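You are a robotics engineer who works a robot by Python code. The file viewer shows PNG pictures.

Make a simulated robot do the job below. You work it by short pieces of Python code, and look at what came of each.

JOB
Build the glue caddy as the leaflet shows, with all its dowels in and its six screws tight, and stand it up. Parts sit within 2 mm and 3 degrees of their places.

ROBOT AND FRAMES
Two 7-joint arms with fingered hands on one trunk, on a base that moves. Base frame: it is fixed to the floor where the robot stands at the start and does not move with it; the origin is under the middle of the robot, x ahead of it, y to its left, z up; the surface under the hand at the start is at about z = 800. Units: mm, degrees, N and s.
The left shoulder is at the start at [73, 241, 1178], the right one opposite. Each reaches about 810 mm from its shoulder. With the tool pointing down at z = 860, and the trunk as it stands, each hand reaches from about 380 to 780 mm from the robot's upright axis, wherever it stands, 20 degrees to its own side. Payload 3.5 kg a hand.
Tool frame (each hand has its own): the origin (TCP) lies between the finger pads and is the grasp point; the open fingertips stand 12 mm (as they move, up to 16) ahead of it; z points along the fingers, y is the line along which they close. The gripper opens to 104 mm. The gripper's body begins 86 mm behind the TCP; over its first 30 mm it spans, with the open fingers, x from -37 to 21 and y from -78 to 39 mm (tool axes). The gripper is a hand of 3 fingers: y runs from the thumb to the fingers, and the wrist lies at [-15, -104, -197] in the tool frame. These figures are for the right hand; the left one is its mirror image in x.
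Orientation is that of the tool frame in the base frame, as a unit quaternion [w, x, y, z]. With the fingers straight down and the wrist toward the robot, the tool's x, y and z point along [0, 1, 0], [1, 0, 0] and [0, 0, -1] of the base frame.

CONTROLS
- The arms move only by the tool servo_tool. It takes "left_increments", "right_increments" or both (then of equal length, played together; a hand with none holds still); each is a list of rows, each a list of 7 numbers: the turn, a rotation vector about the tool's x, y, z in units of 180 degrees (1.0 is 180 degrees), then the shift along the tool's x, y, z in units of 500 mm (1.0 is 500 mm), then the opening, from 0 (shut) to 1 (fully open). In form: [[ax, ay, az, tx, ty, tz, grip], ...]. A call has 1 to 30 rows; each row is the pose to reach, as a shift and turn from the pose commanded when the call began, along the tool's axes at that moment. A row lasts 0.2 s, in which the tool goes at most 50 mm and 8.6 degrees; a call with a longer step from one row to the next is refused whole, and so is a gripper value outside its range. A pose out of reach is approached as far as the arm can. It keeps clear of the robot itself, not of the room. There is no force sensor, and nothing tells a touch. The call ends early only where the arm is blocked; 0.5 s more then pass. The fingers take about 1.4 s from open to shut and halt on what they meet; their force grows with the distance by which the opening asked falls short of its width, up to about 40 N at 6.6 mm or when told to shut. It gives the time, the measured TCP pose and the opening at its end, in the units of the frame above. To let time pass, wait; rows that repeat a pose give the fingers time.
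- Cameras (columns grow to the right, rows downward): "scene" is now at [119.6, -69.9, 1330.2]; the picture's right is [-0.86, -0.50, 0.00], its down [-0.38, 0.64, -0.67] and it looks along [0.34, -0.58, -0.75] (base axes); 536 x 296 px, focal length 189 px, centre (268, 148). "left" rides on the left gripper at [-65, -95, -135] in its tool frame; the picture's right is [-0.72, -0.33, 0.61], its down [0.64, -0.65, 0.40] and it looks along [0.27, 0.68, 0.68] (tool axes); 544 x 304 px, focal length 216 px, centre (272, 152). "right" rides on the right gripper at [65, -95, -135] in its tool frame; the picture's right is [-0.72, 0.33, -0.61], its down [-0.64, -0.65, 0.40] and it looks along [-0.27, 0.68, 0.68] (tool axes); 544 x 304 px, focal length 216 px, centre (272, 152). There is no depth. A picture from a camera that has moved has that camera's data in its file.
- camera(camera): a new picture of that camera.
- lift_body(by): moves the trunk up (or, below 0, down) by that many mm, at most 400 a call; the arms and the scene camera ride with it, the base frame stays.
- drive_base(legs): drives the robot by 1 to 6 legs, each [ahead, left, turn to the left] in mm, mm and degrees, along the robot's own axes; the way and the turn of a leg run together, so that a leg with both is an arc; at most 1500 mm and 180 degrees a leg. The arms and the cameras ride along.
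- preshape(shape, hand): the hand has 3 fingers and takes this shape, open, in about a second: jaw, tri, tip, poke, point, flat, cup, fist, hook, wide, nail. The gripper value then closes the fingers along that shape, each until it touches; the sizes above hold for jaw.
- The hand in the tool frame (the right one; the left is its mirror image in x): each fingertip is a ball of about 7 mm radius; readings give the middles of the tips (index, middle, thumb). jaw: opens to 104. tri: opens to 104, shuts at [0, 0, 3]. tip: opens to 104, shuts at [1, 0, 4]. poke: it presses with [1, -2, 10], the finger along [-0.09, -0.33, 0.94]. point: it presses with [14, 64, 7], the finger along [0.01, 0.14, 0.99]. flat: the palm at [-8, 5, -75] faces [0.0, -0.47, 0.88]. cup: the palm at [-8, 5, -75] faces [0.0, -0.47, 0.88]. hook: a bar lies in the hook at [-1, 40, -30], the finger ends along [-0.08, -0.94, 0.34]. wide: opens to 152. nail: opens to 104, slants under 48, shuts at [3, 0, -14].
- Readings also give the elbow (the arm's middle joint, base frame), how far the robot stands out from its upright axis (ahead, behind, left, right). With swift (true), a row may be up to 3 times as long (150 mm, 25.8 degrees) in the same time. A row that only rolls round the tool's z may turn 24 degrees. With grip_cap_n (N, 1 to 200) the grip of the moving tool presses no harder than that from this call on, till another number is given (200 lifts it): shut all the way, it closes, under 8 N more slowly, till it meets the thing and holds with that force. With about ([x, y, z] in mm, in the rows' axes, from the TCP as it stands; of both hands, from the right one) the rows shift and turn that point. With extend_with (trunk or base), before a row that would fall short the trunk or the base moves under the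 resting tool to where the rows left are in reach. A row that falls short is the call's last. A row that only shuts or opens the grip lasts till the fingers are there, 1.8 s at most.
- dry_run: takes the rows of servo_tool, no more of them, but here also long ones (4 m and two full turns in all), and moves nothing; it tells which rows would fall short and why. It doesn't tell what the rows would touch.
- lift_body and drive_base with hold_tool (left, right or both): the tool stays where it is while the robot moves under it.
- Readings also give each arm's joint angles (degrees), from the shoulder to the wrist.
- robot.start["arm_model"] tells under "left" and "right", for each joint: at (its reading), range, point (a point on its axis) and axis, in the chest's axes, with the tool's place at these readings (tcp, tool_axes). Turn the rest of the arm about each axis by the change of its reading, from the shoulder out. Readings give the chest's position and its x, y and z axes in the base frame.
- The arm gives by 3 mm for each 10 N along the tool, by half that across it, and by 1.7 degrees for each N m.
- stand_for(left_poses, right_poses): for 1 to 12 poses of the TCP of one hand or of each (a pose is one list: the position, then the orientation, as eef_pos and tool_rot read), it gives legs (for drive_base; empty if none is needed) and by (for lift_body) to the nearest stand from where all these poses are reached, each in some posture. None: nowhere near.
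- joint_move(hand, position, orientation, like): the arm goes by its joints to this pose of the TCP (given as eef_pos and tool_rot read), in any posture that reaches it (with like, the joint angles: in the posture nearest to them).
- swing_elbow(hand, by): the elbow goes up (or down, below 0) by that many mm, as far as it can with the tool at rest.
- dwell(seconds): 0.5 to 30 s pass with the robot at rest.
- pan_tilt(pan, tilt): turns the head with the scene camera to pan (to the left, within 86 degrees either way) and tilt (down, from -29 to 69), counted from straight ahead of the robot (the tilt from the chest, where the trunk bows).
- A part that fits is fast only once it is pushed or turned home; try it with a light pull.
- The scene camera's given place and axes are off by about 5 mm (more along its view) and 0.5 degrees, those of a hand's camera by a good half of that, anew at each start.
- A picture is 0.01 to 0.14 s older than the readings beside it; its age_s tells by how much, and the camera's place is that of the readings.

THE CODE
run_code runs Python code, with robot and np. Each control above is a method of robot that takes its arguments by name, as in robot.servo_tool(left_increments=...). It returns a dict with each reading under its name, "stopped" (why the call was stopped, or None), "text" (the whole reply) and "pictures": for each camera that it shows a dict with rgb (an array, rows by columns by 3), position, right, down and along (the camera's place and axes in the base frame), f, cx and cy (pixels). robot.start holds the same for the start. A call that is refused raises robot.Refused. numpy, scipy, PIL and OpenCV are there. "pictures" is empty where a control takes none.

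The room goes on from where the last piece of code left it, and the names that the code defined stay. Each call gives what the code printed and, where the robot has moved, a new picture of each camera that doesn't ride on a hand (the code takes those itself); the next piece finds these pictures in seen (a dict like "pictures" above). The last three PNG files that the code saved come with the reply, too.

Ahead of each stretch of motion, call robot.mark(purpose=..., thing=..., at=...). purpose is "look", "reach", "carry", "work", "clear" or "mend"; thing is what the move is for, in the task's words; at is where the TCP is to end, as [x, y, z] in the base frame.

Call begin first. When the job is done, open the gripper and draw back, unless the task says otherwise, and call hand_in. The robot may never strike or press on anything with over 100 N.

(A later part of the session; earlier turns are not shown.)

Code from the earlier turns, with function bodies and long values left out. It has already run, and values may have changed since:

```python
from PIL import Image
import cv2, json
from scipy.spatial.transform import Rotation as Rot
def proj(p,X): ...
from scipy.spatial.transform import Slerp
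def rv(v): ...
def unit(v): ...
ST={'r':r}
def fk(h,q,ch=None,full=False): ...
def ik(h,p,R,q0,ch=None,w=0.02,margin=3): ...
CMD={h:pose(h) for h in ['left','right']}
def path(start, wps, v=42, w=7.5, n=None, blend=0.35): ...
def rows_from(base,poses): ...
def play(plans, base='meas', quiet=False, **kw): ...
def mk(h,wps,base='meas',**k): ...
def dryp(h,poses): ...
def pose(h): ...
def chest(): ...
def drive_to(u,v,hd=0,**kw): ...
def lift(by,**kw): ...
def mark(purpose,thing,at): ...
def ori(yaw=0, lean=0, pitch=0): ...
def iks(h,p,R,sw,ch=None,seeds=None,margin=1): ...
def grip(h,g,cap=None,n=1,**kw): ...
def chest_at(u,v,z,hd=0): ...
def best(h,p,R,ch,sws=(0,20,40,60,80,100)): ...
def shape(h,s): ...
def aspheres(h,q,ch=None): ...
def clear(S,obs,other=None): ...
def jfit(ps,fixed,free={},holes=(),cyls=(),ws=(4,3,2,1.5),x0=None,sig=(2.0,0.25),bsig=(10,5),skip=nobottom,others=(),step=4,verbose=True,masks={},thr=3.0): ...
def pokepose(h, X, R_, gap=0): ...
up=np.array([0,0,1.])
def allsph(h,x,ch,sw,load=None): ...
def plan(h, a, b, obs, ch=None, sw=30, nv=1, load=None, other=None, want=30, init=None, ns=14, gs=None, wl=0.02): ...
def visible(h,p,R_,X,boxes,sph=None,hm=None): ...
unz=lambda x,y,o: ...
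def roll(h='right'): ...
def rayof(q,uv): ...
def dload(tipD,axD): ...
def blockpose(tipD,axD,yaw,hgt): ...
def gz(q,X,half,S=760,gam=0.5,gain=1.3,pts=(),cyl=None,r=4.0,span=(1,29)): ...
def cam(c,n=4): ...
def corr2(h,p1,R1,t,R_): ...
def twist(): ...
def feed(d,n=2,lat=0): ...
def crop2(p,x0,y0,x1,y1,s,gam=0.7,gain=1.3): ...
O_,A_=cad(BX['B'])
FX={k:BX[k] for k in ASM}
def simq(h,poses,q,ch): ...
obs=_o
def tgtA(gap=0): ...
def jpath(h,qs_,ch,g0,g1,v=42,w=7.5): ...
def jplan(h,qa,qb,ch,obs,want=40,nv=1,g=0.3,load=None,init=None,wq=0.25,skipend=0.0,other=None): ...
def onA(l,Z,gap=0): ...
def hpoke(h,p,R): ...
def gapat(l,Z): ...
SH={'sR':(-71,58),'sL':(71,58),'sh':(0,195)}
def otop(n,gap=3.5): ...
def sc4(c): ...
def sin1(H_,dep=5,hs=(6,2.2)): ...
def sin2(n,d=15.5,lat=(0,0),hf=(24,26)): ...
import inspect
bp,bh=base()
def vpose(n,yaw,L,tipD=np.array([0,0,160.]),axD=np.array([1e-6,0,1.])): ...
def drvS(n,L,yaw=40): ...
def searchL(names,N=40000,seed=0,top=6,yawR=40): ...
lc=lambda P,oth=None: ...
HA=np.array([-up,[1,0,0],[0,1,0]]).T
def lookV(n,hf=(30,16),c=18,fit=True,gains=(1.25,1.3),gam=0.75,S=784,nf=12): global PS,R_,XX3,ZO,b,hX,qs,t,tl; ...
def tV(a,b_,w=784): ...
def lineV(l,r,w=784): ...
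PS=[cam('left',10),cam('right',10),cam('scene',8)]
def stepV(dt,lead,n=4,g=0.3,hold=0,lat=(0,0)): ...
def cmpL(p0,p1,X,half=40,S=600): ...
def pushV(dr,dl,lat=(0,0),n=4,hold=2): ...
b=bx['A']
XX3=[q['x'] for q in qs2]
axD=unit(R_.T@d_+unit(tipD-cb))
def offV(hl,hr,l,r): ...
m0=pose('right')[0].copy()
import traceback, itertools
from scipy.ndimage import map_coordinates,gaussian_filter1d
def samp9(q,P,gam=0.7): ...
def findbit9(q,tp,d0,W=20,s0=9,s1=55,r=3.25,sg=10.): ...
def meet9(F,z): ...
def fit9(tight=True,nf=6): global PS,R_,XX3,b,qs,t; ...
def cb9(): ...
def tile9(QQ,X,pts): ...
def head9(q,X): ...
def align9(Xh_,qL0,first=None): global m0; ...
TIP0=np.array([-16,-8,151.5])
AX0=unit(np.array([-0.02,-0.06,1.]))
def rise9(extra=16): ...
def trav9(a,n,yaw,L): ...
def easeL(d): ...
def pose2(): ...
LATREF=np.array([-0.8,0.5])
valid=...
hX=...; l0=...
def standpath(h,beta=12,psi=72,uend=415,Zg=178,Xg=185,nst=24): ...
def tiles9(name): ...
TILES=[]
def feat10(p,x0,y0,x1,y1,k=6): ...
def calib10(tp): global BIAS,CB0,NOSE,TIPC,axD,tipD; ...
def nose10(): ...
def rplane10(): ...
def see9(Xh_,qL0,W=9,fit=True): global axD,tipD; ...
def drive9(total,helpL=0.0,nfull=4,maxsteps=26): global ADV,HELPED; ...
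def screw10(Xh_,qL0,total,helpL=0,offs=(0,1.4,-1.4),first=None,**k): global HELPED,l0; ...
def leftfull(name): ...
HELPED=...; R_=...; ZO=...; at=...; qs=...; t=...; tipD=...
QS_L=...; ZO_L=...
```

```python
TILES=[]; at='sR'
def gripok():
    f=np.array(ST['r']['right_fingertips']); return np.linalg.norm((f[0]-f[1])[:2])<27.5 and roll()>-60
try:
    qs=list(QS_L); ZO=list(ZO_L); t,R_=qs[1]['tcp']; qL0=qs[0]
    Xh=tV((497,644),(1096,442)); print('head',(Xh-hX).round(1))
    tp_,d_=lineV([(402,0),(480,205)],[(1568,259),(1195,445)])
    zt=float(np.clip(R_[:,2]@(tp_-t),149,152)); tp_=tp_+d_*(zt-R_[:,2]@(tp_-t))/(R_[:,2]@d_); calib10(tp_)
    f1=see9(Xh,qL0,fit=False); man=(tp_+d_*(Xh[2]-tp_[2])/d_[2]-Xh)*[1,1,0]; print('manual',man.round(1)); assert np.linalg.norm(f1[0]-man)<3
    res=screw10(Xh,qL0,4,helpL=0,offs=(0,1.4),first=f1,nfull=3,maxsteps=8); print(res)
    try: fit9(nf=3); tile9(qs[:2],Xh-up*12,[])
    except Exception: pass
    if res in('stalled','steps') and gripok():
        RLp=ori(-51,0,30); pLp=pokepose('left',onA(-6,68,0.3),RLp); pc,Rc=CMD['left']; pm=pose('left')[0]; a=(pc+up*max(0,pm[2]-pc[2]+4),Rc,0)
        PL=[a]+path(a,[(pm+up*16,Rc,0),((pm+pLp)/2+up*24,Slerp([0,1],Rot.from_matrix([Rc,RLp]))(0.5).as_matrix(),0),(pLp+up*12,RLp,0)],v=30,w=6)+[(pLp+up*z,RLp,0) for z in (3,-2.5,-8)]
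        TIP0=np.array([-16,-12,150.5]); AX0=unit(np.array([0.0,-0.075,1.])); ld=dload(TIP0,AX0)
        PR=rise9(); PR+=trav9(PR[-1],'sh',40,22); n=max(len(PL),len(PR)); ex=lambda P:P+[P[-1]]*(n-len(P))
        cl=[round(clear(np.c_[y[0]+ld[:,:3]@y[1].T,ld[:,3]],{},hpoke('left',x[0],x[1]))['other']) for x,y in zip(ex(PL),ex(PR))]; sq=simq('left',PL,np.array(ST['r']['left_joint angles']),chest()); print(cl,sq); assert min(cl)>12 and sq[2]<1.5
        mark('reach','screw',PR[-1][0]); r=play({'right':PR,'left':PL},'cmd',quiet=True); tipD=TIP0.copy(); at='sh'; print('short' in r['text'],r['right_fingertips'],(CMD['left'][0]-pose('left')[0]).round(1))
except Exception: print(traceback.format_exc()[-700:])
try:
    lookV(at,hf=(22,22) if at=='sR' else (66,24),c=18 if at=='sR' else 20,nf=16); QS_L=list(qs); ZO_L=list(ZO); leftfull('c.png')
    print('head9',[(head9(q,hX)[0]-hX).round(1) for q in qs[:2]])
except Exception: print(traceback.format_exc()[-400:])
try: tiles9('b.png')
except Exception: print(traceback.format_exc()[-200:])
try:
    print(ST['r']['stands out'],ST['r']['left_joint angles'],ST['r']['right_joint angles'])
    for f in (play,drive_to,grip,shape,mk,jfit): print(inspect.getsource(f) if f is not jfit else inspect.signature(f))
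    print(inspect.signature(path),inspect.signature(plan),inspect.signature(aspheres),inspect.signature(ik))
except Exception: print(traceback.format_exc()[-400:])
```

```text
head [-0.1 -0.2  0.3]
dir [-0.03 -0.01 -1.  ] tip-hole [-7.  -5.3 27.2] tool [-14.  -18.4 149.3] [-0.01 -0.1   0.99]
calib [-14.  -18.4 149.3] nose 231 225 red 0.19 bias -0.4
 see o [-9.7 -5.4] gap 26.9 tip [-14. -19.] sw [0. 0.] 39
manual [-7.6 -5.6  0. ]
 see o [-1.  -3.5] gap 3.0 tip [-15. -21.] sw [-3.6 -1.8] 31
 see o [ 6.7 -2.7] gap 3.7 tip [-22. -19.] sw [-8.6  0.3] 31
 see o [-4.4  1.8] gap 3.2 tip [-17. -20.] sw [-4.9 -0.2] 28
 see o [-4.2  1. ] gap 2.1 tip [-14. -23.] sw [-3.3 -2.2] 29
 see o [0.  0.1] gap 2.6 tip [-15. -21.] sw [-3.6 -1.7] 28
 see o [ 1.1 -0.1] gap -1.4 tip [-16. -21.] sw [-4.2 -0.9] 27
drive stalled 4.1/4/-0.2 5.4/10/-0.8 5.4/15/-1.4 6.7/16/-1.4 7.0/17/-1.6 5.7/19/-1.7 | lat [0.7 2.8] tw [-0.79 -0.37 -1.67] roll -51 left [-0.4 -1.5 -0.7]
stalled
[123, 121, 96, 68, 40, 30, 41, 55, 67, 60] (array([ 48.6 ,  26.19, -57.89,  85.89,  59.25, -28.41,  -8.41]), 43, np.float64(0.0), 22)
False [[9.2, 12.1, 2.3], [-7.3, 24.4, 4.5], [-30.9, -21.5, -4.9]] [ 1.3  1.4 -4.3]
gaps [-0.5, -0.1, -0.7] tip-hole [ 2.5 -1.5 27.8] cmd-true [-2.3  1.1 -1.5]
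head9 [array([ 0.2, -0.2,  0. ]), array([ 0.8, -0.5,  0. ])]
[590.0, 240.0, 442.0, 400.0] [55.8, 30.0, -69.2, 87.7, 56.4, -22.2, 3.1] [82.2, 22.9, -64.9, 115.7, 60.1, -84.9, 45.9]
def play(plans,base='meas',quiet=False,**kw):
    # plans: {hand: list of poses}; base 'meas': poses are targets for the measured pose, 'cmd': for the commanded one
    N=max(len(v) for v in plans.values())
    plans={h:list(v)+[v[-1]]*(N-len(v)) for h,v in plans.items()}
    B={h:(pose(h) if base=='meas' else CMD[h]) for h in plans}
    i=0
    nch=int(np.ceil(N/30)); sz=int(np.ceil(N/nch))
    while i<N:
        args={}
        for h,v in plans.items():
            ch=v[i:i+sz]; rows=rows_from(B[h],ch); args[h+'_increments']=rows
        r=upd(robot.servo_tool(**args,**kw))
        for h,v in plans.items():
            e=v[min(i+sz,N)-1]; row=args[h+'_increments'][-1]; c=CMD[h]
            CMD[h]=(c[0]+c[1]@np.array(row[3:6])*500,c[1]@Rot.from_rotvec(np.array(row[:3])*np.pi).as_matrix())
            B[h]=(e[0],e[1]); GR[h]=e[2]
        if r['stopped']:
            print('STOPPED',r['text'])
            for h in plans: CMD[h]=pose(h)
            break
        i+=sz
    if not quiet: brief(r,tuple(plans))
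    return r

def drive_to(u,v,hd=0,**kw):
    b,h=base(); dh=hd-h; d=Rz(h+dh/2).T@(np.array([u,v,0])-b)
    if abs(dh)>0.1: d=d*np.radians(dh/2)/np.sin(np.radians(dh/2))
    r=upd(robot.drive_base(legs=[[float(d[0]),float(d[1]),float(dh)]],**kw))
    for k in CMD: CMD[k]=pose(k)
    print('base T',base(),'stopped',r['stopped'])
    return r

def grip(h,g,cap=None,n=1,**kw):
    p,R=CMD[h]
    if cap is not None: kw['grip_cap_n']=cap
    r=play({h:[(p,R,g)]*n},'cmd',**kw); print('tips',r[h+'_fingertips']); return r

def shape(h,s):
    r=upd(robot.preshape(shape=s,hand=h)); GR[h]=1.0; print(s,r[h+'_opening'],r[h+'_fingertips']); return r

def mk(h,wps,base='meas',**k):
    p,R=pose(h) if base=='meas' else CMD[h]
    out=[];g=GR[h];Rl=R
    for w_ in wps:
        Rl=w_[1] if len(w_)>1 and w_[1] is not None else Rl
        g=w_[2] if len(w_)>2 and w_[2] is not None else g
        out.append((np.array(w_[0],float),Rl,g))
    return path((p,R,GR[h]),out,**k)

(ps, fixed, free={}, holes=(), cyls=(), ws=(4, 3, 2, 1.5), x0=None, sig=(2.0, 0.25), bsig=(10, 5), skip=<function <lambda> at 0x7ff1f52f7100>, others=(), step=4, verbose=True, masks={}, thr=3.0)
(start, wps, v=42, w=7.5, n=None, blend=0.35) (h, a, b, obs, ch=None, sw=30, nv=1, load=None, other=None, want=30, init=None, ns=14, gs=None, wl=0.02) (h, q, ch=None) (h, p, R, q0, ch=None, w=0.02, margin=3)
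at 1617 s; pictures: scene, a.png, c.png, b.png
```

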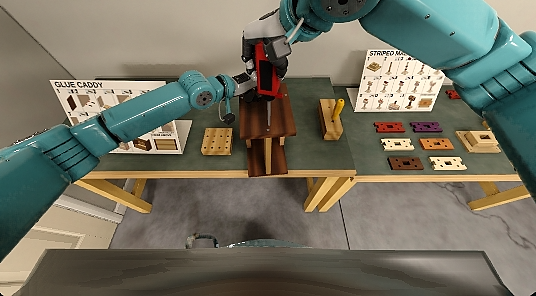

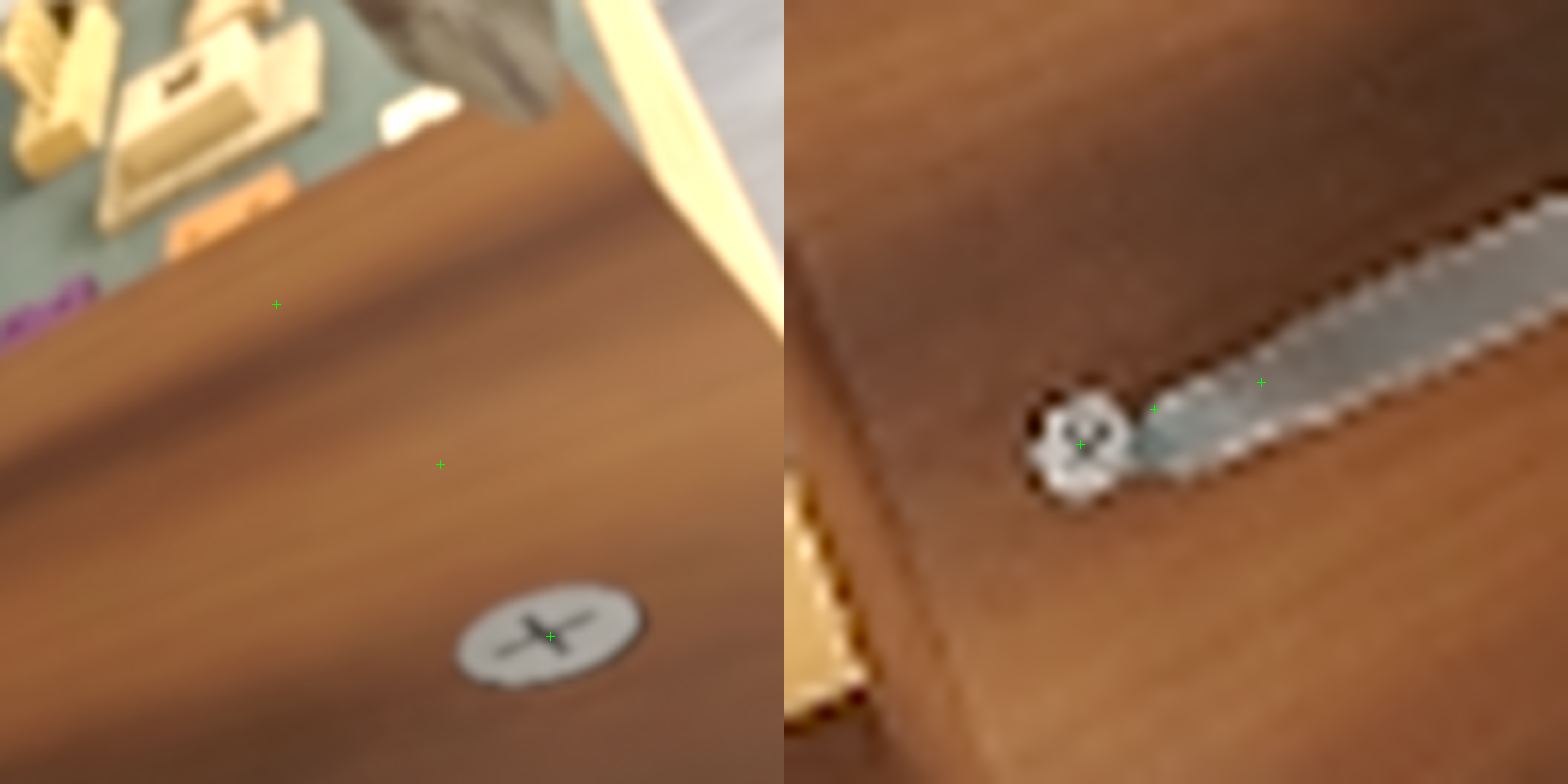

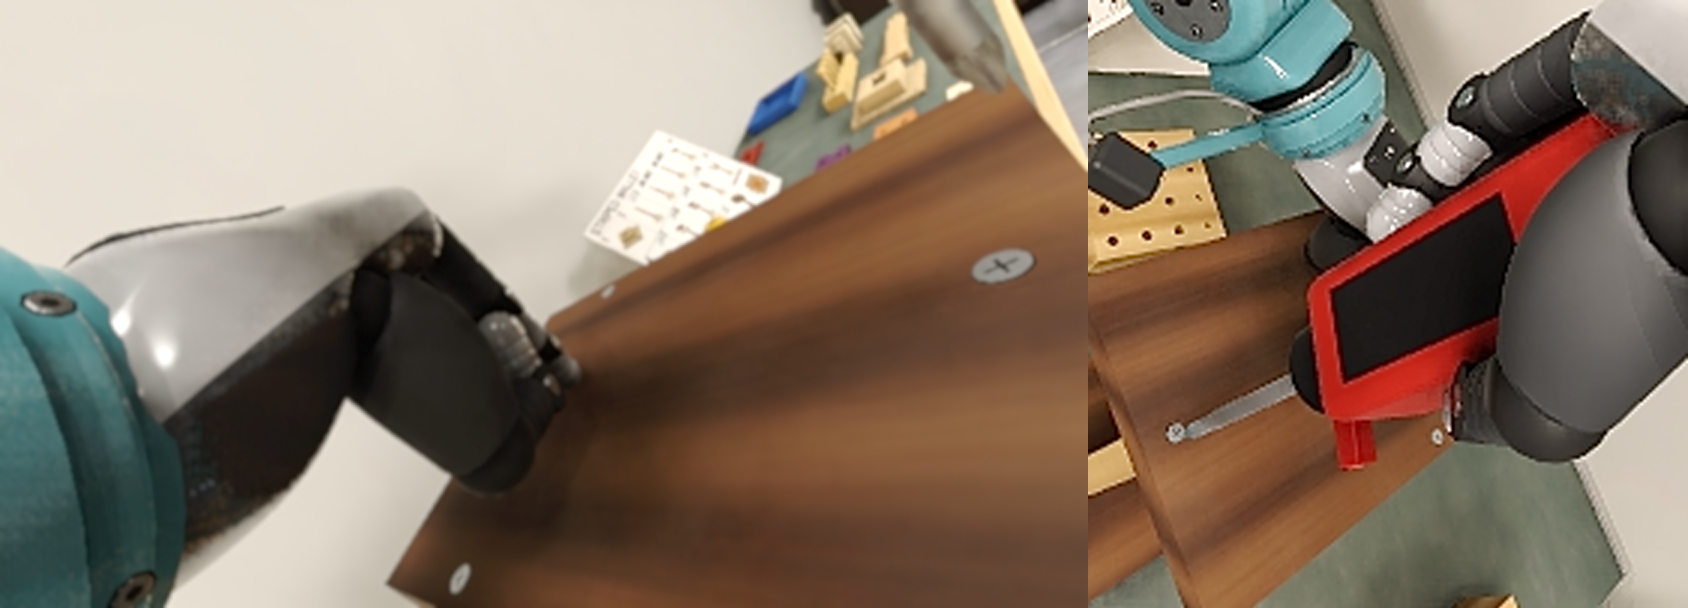

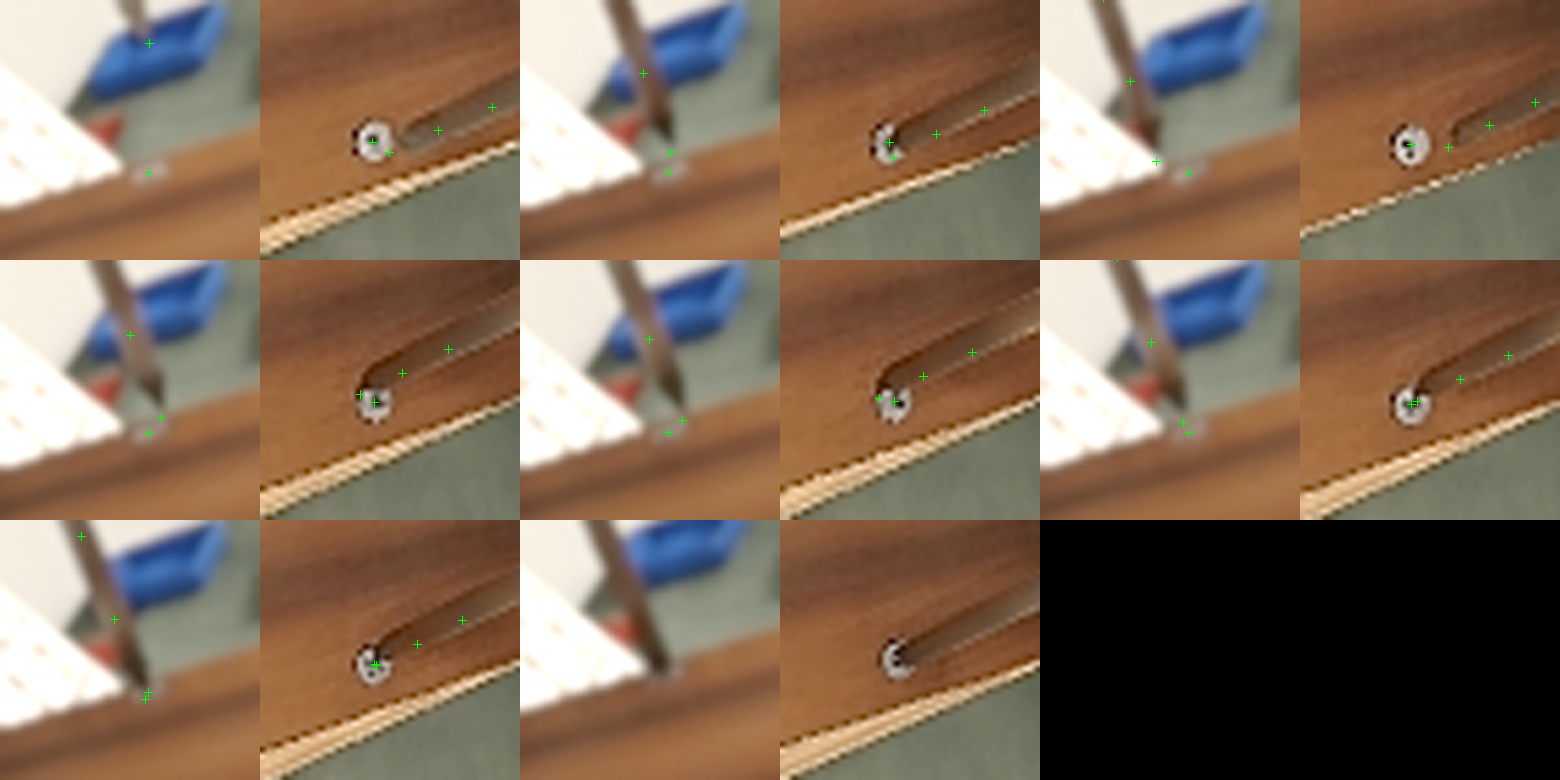

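```python
TILES=[]; res=None; SPsel=None
try:
    qs=list(QS_L); ZO=list(ZO_L); t,R_=qs[1]['tcp']; qL0=qs[0]
    Xh=tV((549,636),(1084,445)); print('head',(Xh-hX).round(1))
    tp_,d_=lineV([(445,0),(535,120)],[(1568,251),(1200,426)]); d_=unit(tp_-(t+R_@cb9()))
    zt=float(np.clip(R_[:,2]@(tp_-t),146,153)); tp_=tp_+d_*(zt-R_[:,2]@(tp_-t))/(R_[:,2]@d_); calib10(tp_)
    f1=((tp_+d_*(Xh[2]-tp_[2])/d_[2]-Xh)*[1,1,0],tp_[2]-Xh[2]); print(f1); assert 15<f1[1]<40
    res=screw10(Xh,qL0,4,helpL=2.5,offs=(0,1.4),first=f1,nfull=3,maxsteps=8); print(res)
    fit9(nf=3); tile9(qs[:2],Xh-up*12,[])
except Exception: print(traceback.format_exc()[-700:])
def dry9(h,poses):
    if len(poses)>30: poses=[poses[i] for i in np.linspace(0,len(poses)-1,30).round().astype(int)]
    tx=robot.dry_run(**{h+'_increments':rows_from(pose(h),poses)})['text']; return 'every row is in reach' in tx,tx
try:
    if res in('stalled','steps'):
        obs['A']=b; ld=dload(tipD,axD); PR=rise9(20); a=PR[-1]; hold=(np.array([590,-565,1305.]),ori(27),0)
        PR+=path(a,[(np.array([440,-455,1290.]),Slerp([0,1],Rot.from_matrix([a[1],hold[1]]))(0.4).as_matrix(),0),hold],v=38)
        pc,Rc=CMD['left']; pm=pose('left')[0]; df=max(0,pm[2]-pc[2]); PL=[(pc+up*z,Rc,0) for z in (df*0.5,df*0.5+0.5,df+2,df+14,df+28,df+38)]
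        mark('clear','screwdriver',hold[0]); r=play({'right':PR,'left':PL},'cmd',quiet=True); HELPED=0; print('short' in r['text'],r['right_fingertips'])
        fit9(nf=6); tile9(qs[:2],b[0]+b[1]@[0,90,9]-up*14,[])
        mark('reach','glue caddy',O_+A_@[0,178,185]); r=lift(-140,hold_tool='left'); print(pose('left')[0].round(),pose('right')[0].round())
        ch=chest(); ql=np.array(ST['r']['left_joint angles']); othR=np.vstack([allsph('right',(*pose('right'),0.35),ch,70,ld)[0]]); print(ql)
        for beta,sw in ((20,55),(20,30),(14,50),(28,45),(10,35)):
            SP=standpath('left',beta,beta+58); pre=(SP[0][0]-SP[0][1][:,2]*64,SP[0][1],0)
            cs=[c for c in iks('left',pre[0],pre[1],sw,ch,seeds=[[25,25,-80,115,-90,-50,0]]) if c[5]<0]
            if not cs: print(beta,sw,'no ik'); continue
            Q=jplan('left',ql,cs[0],ch,obs,want=40,nv=2,g=0.0,other=othR); PL=jpath('left',Q,ch,0,0,v=40,w=6.6)
            o0=CMD['left'][0]-fk('left',ql,ch)[0]; o1=pre[0]-PL[-1][0]; n=len(PL); PL=[(x[0]+o0*(1-(k+1)/n)+o1*(k+1)/n,x[1],0) for k,x in enumerate(PL)]; PL[-1]=pre
            cl=min(min(clear(hpoke('left',x[0],x[1]),obs,othR).values()) for x in PL); q,mm,em,mx=simq('left',PL+SP,ql,ch)
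            ok,tx=dry9('left',PL[1::2]+[pre]+SP[::2]); print(beta,sw,n,'cl',round(cl),'mm',mm,em,mx,ok,'' if ok else tx[:330])
            if ok and cl>12 and em<2 and mx<30:
                r=play({'left':PL},'cmd'); print('short' in r['text'])
                if 'short' not in r['text'] and not r['stopped']: SPsel=SP; BETA=beta; shape('left','jaw'); print(dry9('left',SP)[1][:300])
                else: print(r['text'][-400:])
                break
except Exception: print(traceback.format_exc()[-700:])
try: tiles9('b.png')
except Exception: print(traceback.format_exc()[-200:])
try:
    if SPsel is None and res not in('stalled','steps'): lookV('sh',hf=(66,24),c=12,nf=12); QS_L=list(qs); ZO_L=list(ZO)
    else:
        PS=[cam('left',10),cam('right',8),cam('scene',6)]; qs,_=jfit(PS,{**FX,'A':tgtA(0) if False else b},{},ws=(4,3,2,1.5),x0=XX3,sig=(2,0.15),verbose=True); tl,Rl_=qs[0]['tcp']
        print('left tcp in caddy',(A_.T@(tl-O_)).round(1),'cmd-true',(CMD['left'][0]-tl).round(1))
        Image.fromarray(np.vstack([crop2(PS[0],0,0,544,304,2,0.6,1.2),crop2(PS[1],0,0,544,304,2,0.7,1.1)])).save('c.png')
        Image.fromarray(np.hstack([gz(qs[0],O_+A_@[9,190,250],40,S=520,gam=0.55,gain=1.3)[0],gz(qs[0],O_+A_@[80,50,250],32,S=520,gam=0.55,gain=1.3)[0],gz(qs[2],O_+A_@[0,209,250],24,S=520,gam=0.6,gain=1.2)[0]])).save('a.png')
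except Exception: print(traceback.format_exc()[-400:])
```

```text
head [ 0.2 -0.2 -0.1]
dir [-0.07 -0.01 -1.  ] tip-hole [-9.5 -3.2 30.4] tool [ -9.5 -22.  147. ] [ 0.04 -0.14  0.99]
calib [ -9.5 -22.  147. ] nose 228 224 red 0.17 bias 0.0
(array([-11.64,  -3.32,   0.  ]), np.float64(30.49607895602844))
 see o [-4.3 -0.6] gap 1.2 tip [ -9. -26.] sw [-0.1 -2.3] 32
ck (most recent call last):
  File "code994", line 8, in <module>
    res=screw10(Xh,qL0,4,helpL=2.5,offs=(0,1.4),first=f1,nfull=3,maxsteps=8); print(res)
  File "code992", line 54, in screw10
    if not align9(Xh_+e*of,qL0,first if j==0 else None): return 'no align'
           ~~~~~~^^^^^^^^^^^^^^^^^^^^^^^^^^^^^^^^^^^^^^
  File "code991", line 53, in align9
    o,gp=first if (first is not None and it==0) else see9(Xh_,qL0); e_=np.linalg.norm(o); pc,Rc=CMD['right']
                                                     ~~~~^^^^^^^^^
  File "code992", line 28, in see9
    assert -40<tT[0]<6 and -24<tT[1]<6,'implausible tip'
           ^^^^^^^^^^^^^^^^^^^^^^^^^^^
AssertionError: implausible tip

gaps [-0.6, -0.3, -0.9] tip-hole [-0.9  0.9  1.6] cmd-true [-1.2  0.1  0.4]
at 1618 s; pictures: scene, b.png, a.png
```

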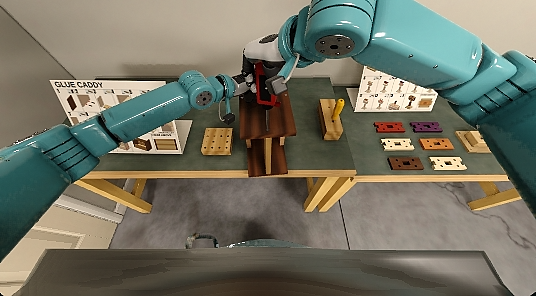

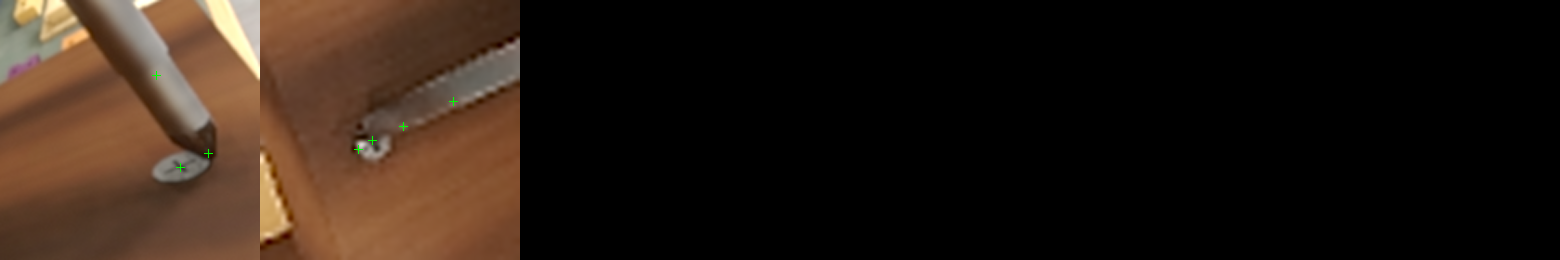

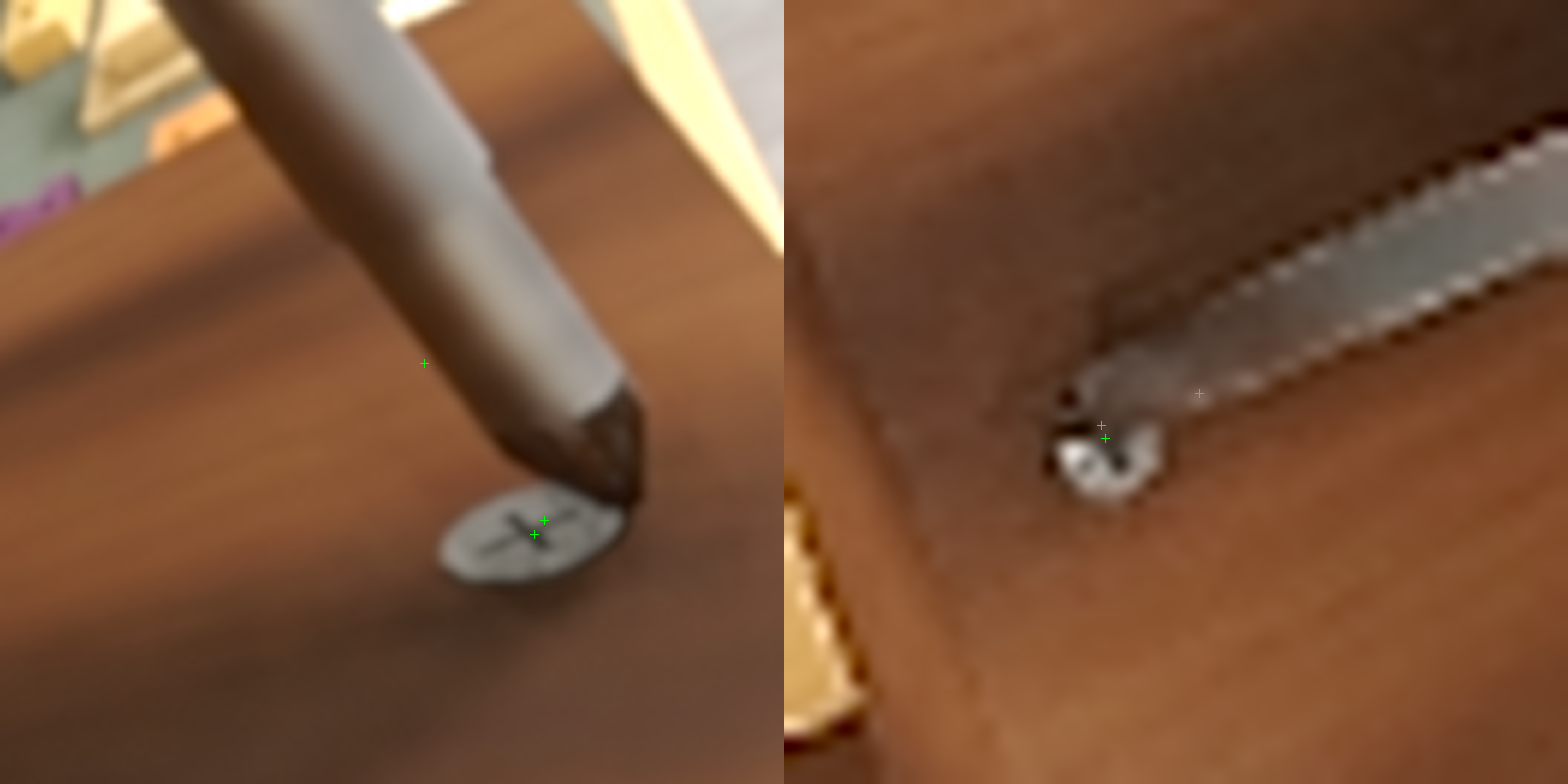

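```python
TILES=[]; res=None; SPsel=None
def see9(Xh_,qL0,W=10,fit=True):
    global tipD,axD
    if fit: fit9()
    qL=dict(qL0); qL['rgbf']=PS[0]['rgbf']; qL['rgb']=PS[0]['rgb']; sw=1.96*nose10()-0.7*(cb9()-CB0)*[1,1,0]; cw=t+R_@cb9(); tp=t+R_@(TIPC+sw)
    for w,wr in ((W,6),(2.5,2.5)):
        d=unit(tp-cw); FL=findbit9(qL,tp,d,W=w); FR=findbit9(qs[1],tp,d,W=wr); tp=meet9([FL,FR],tp[2])
    d=unit(tp-cw); tp=tp+d*(LEN-d@(tp-cw)); tT=R_.T@(tp-t); o=(meet9([FL,FR],Xh_[2])-Xh_)*[1,1,0]; gp=tp[2]-Xh_[2]
    tile9([qL,qs[1]],Xh_-up*8,[Xh_,tp,tp-d*20,tp-d*40]); print(' see o',o[:2].round(1),'gap',round(gp,1),'tip',tT[:2].round(0),'sw',sw[:2].round(1),round(FL[2]),round(FR[2]))
    assert -45<tT[0]<15 and -42<tT[1]<10,'implausible tip'
    tipD=tT; axD=unit(tT-cb9()); return o,gp
try:
    qs=list(QS_L); ZO=list(ZO_L); t,R_=qs[1]['tcp']; qL0=qs[0]
    Xh=tV((533,533),(1108,452)); print('head',(Xh-hX).round(1))
    tp_,d_=lineV([(272,0),(628,508)],[(1568,195),(1200,368)]); calib10(tp_); LEN=float(np.clip(np.linalg.norm(TIPC-CB0),145,153)); print(np.linalg.norm(TIPC-CB0).round(1))
    f1=((tp_+d_*(Xh[2]-tp_[2])/d_[2]-Xh)*[1,1,0],min(1.9,tp_[2]-Xh[2])); print(f1)
    res=screw10(Xh,qL0,4,helpL=2.5,offs=(0,1.4),first=f1,nfull=3,maxsteps=8); print(res)
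    fit9(nf=3); tile9(qs[:2],Xh-up*12,[])
except Exception: print(traceback.format_exc()[-500:])
try:
    obs['A']=b; ld=dload(tipD,axD); PR=rise9(20); a=PR[-1]; hold=(np.array([590,-565,1305.]),Rot.align_vectors([-up],[ori(27)@AX0])[0].as_matrix()@ori(27),0)
    PR+=path(a,[(np.array([440,-455,1290.]),Slerp([0,1],Rot.from_matrix([a[1],hold[1]]))(0.4).as_matrix(),0),hold],v=38)
    pc,Rc=CMD['left']; pm=pose('left')[0]; df=max(0,pm[2]-pc[2]); PL=[(pc+up*z,Rc,0) for z in (df*0.4,df*0.6,df+2,df+14,df+28,df+38)]
    mark('clear','screwdriver',hold[0]); r=play({'right':PR,'left':PL},'cmd',quiet=True); HELPED=0; print('short' in r['text'],r['right_fingertips'])
    try: fit9(nf=6); tile9(qs[:2],b[0]+b[1]@[0,90,9]-up*14,[])
    except Exception: pass
    mark('reach','glue caddy',O_+A_@[0,178,185]); r=lift(-140,hold_tool='left'); print(pose('left')[0].round(),pose('right')[0].round())
    ch=chest(); ql=np.array(ST['r']['left_joint angles']); othR=allsph('right',(*pose('right'),0.35),ch,70,ld)[0]; print(ql)
    for beta,sw in ((20,55),(20,30),(14,50),(28,45),(10,35)):
        try:
            SP=standpath('left',beta,beta+58); pre=(SP[0][0]-SP[0][1][:,2]*64,SP[0][1],0)
            cs=[c for c in iks('left',pre[0],pre[1],sw,ch,seeds=[[25,25,-80,115,-90,-50,0]]) if c[5]<0]
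            if not cs: print(beta,sw,'no ik'); continue
            Q=jplan('left',ql,cs[0],ch,obs,want=40,nv=2,g=0.0,other=othR); PL=jpath('left',Q,ch,0,0,v=40,w=6.6)
            o0=CMD['left'][0]-fk('left',ql,ch)[0]; o1=pre[0]-PL[-1][0]; n=len(PL); PL=[(x[0]+o0*(1-(k+1)/n)+o1*(k+1)/n,x[1],0) for k,x in enumerate(PL)]; PL[-1]=pre
            cl=min(min(clear(hpoke('left',x[0],x[1]),obs,othR).values()) for x in PL); q,mm,em,mx=simq('left',PL+SP,ql,ch)
            ok,tx=dry9('left',PL[1::2]+[pre]+SP[::2]); print(beta,sw,n,'cl',round(cl),'mm',mm,em,mx,ok,'' if ok else tx[:330])
        except Exception: print(traceback.format_exc()[-300:]); continue
        if ok and cl>12 and em<3 and mx<40:
            r=play({'left':PL},'cmd'); print('short' in r['text'])
            if 'short' not in r['text'] and not r['stopped']: SPsel=SP; BETA=beta; shape('left','jaw'); print(dry9('left',SP)[1][:300])
            else: print(r['text'][-400:])
            break
except Exception: print(traceback.format_exc()[-700:])
try: tiles9('b.png')
except Exception: print(traceback.format_exc()[-200:])
try:
    PS=[cam('left',10),cam('right',8),cam('scene',6)]
    Image.fromarray(np.vstack([crop2(PS[0],0,0,544,304,2,0.6,1.2),crop2(PS[1],0,0,544,304,2,0.7,1.1)])).save('c.png')
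    qs,_=jfit(PS,{**FX,'A':b},{},ws=(4,3,2,1.5),x0=XX3,sig=(2,0.15),verbose=True); tl,Rl_=qs[0]['tcp']
    print('left tcp in caddy',(A_.T@(tl-O_)).round(1),'cmd-true',(CMD['left'][0]-tl).round(1))
    Image.fromarray(np.hstack([gz(qs[0],O_+A_@[9,190,250],40,S=520,gam=0.55,gain=1.3)[0],gz(qs[0],O_+A_@[80,50,250],32,S=520,gam=0.55,gain=1.3)[0],gz(qs[2],O_+A_@[0,209,250],24,S=520,gam=0.6,gain=1.2)[0]])).save('a.png')
except Exception: print(traceback.format_exc()[-400:])
```

```text
head [ 0.2 -1.  -0.7]
dir [-0.04  0.   -1.  ] tip-hole [-4.2  1.4  1.4] tool [ -7.  -24.3 146.9] [ 0.06 -0.16  0.98]
calib [ -7.  -24.3 146.9] nose 227 224 red 0.15 bias -0.5
150.5
(array([-4.55,  2.41,  0.  ]), 1.9)
 see o [-4.9  2.5] gap 2.4 tip [ -2. -26.] sw [ 0.9 -1.3] 32 50
 see o [5.6 0.5] gap 3.7 tip [ -6. -22.] sw [0.2 2.4] 33 25
 see o [ 12.8 -10. ] gap 3.8 tip [-22. -18.] sw [-10.7   5.9] 31 19
 see o [-0.4  0.8] gap 5.0 tip [-21. -18.] sw [-10.4   6.4] 38 23
 see o [0.5 0.6] gap -0.7 tip [-22. -18.] sw [-10.6   6.9] 30 18
drive stalled 2.1/7/-1.0 4.0/12/-1.3 3.8/18/-1.7 4.0/18/-1.5 4.3/18/-1.4 | lat [-0.7  0.7] tw [-1.28 -1.05 -1.45] roll -51 left [-0.1 -1.2 -0.5]
stalled
False [[1.4, 12.9, 0.5], [-8.9, 21.7, 4.2], [-33.4, -21.0, -5.8]]
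chest [ -16.23 -380.06 1242.2 ] pitch 5.8 [-335.0, 419.0] stopped None
[ 506. -373. 1133.] [ 589. -565. 1165.]
[ 73.9  33.6 -59.2 104.6  59.7 -46.2  16.4]
viol 74.2 [[ 55.  36. -74. 111.  14. -50.  16.]
 [ 46.  24. -91. 110. -34. -59.   9.]]
20 55 19 cl -25 mm 17 0.0 9 True 
viol 56.9 [[ 60.  29. -47. 110.  34. -24.  35.]
 [ 17.  60. -69. 131. -26. -42.  16.]]
20 30 30 cl -26 mm 14 0.0 15 True 
viol 73.9 [[ 59.  34. -72. 113.  15. -51.  12.]
 [ 46.  26. -87. 112. -30. -58.   6.]]
14 50 17 cl -27 mm 16 0.0 9 True 
viol 2.4 [[ 73.  37. -55. 127.  24. -25.  15.]
 [ 31.  72. -81. 116. -57. -47.  15.]]
28 45 36 cl 14 mm 18 0.0 18 True 
left p [ 339.86 -385.99  972.1 ] z [0.88 0.09 0.47] y [ 0.1  -0.99  0.  ] open 0.0 cmd-meas [-0.33 -1.67  1.06] 0.31 q [9.7, 22.3, -67.0, 103.1, -119.9, -42.3, 19.6]
t 1643.4 stopped None
False
jaw 94.3 [[-5.0, 53.5, 5.9], [11.1, 50.6, 4.8], [-0.5, -55.9, 2.5]]
every row is in reach
left fingertips at the last pose, as now bent (base frame): [[424.0, -615.0, 974.0], [437.0, -616.0, 982.0], [457.0, -506.0, 977.0]]
left [-2.07  2.21 -0.99 -0.06  0.13  0.11] [(205, 0.17), 0, 0]
right [ 2.71  0.66  0.65  0.19 -0.1   0.08] [(211, 0.12), 0, 0]
scene [ 2.   -1.88 -0.37 -0.06 -0.24 -0.13] [(168, 0.19), 0, 0]
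left tcp in caddy [  1.1 236.6 154.1] cmd-true [ 2.2 -0.9  0.8]
at 1645 s; pictures: scene, b.png, c.png, a.png
```

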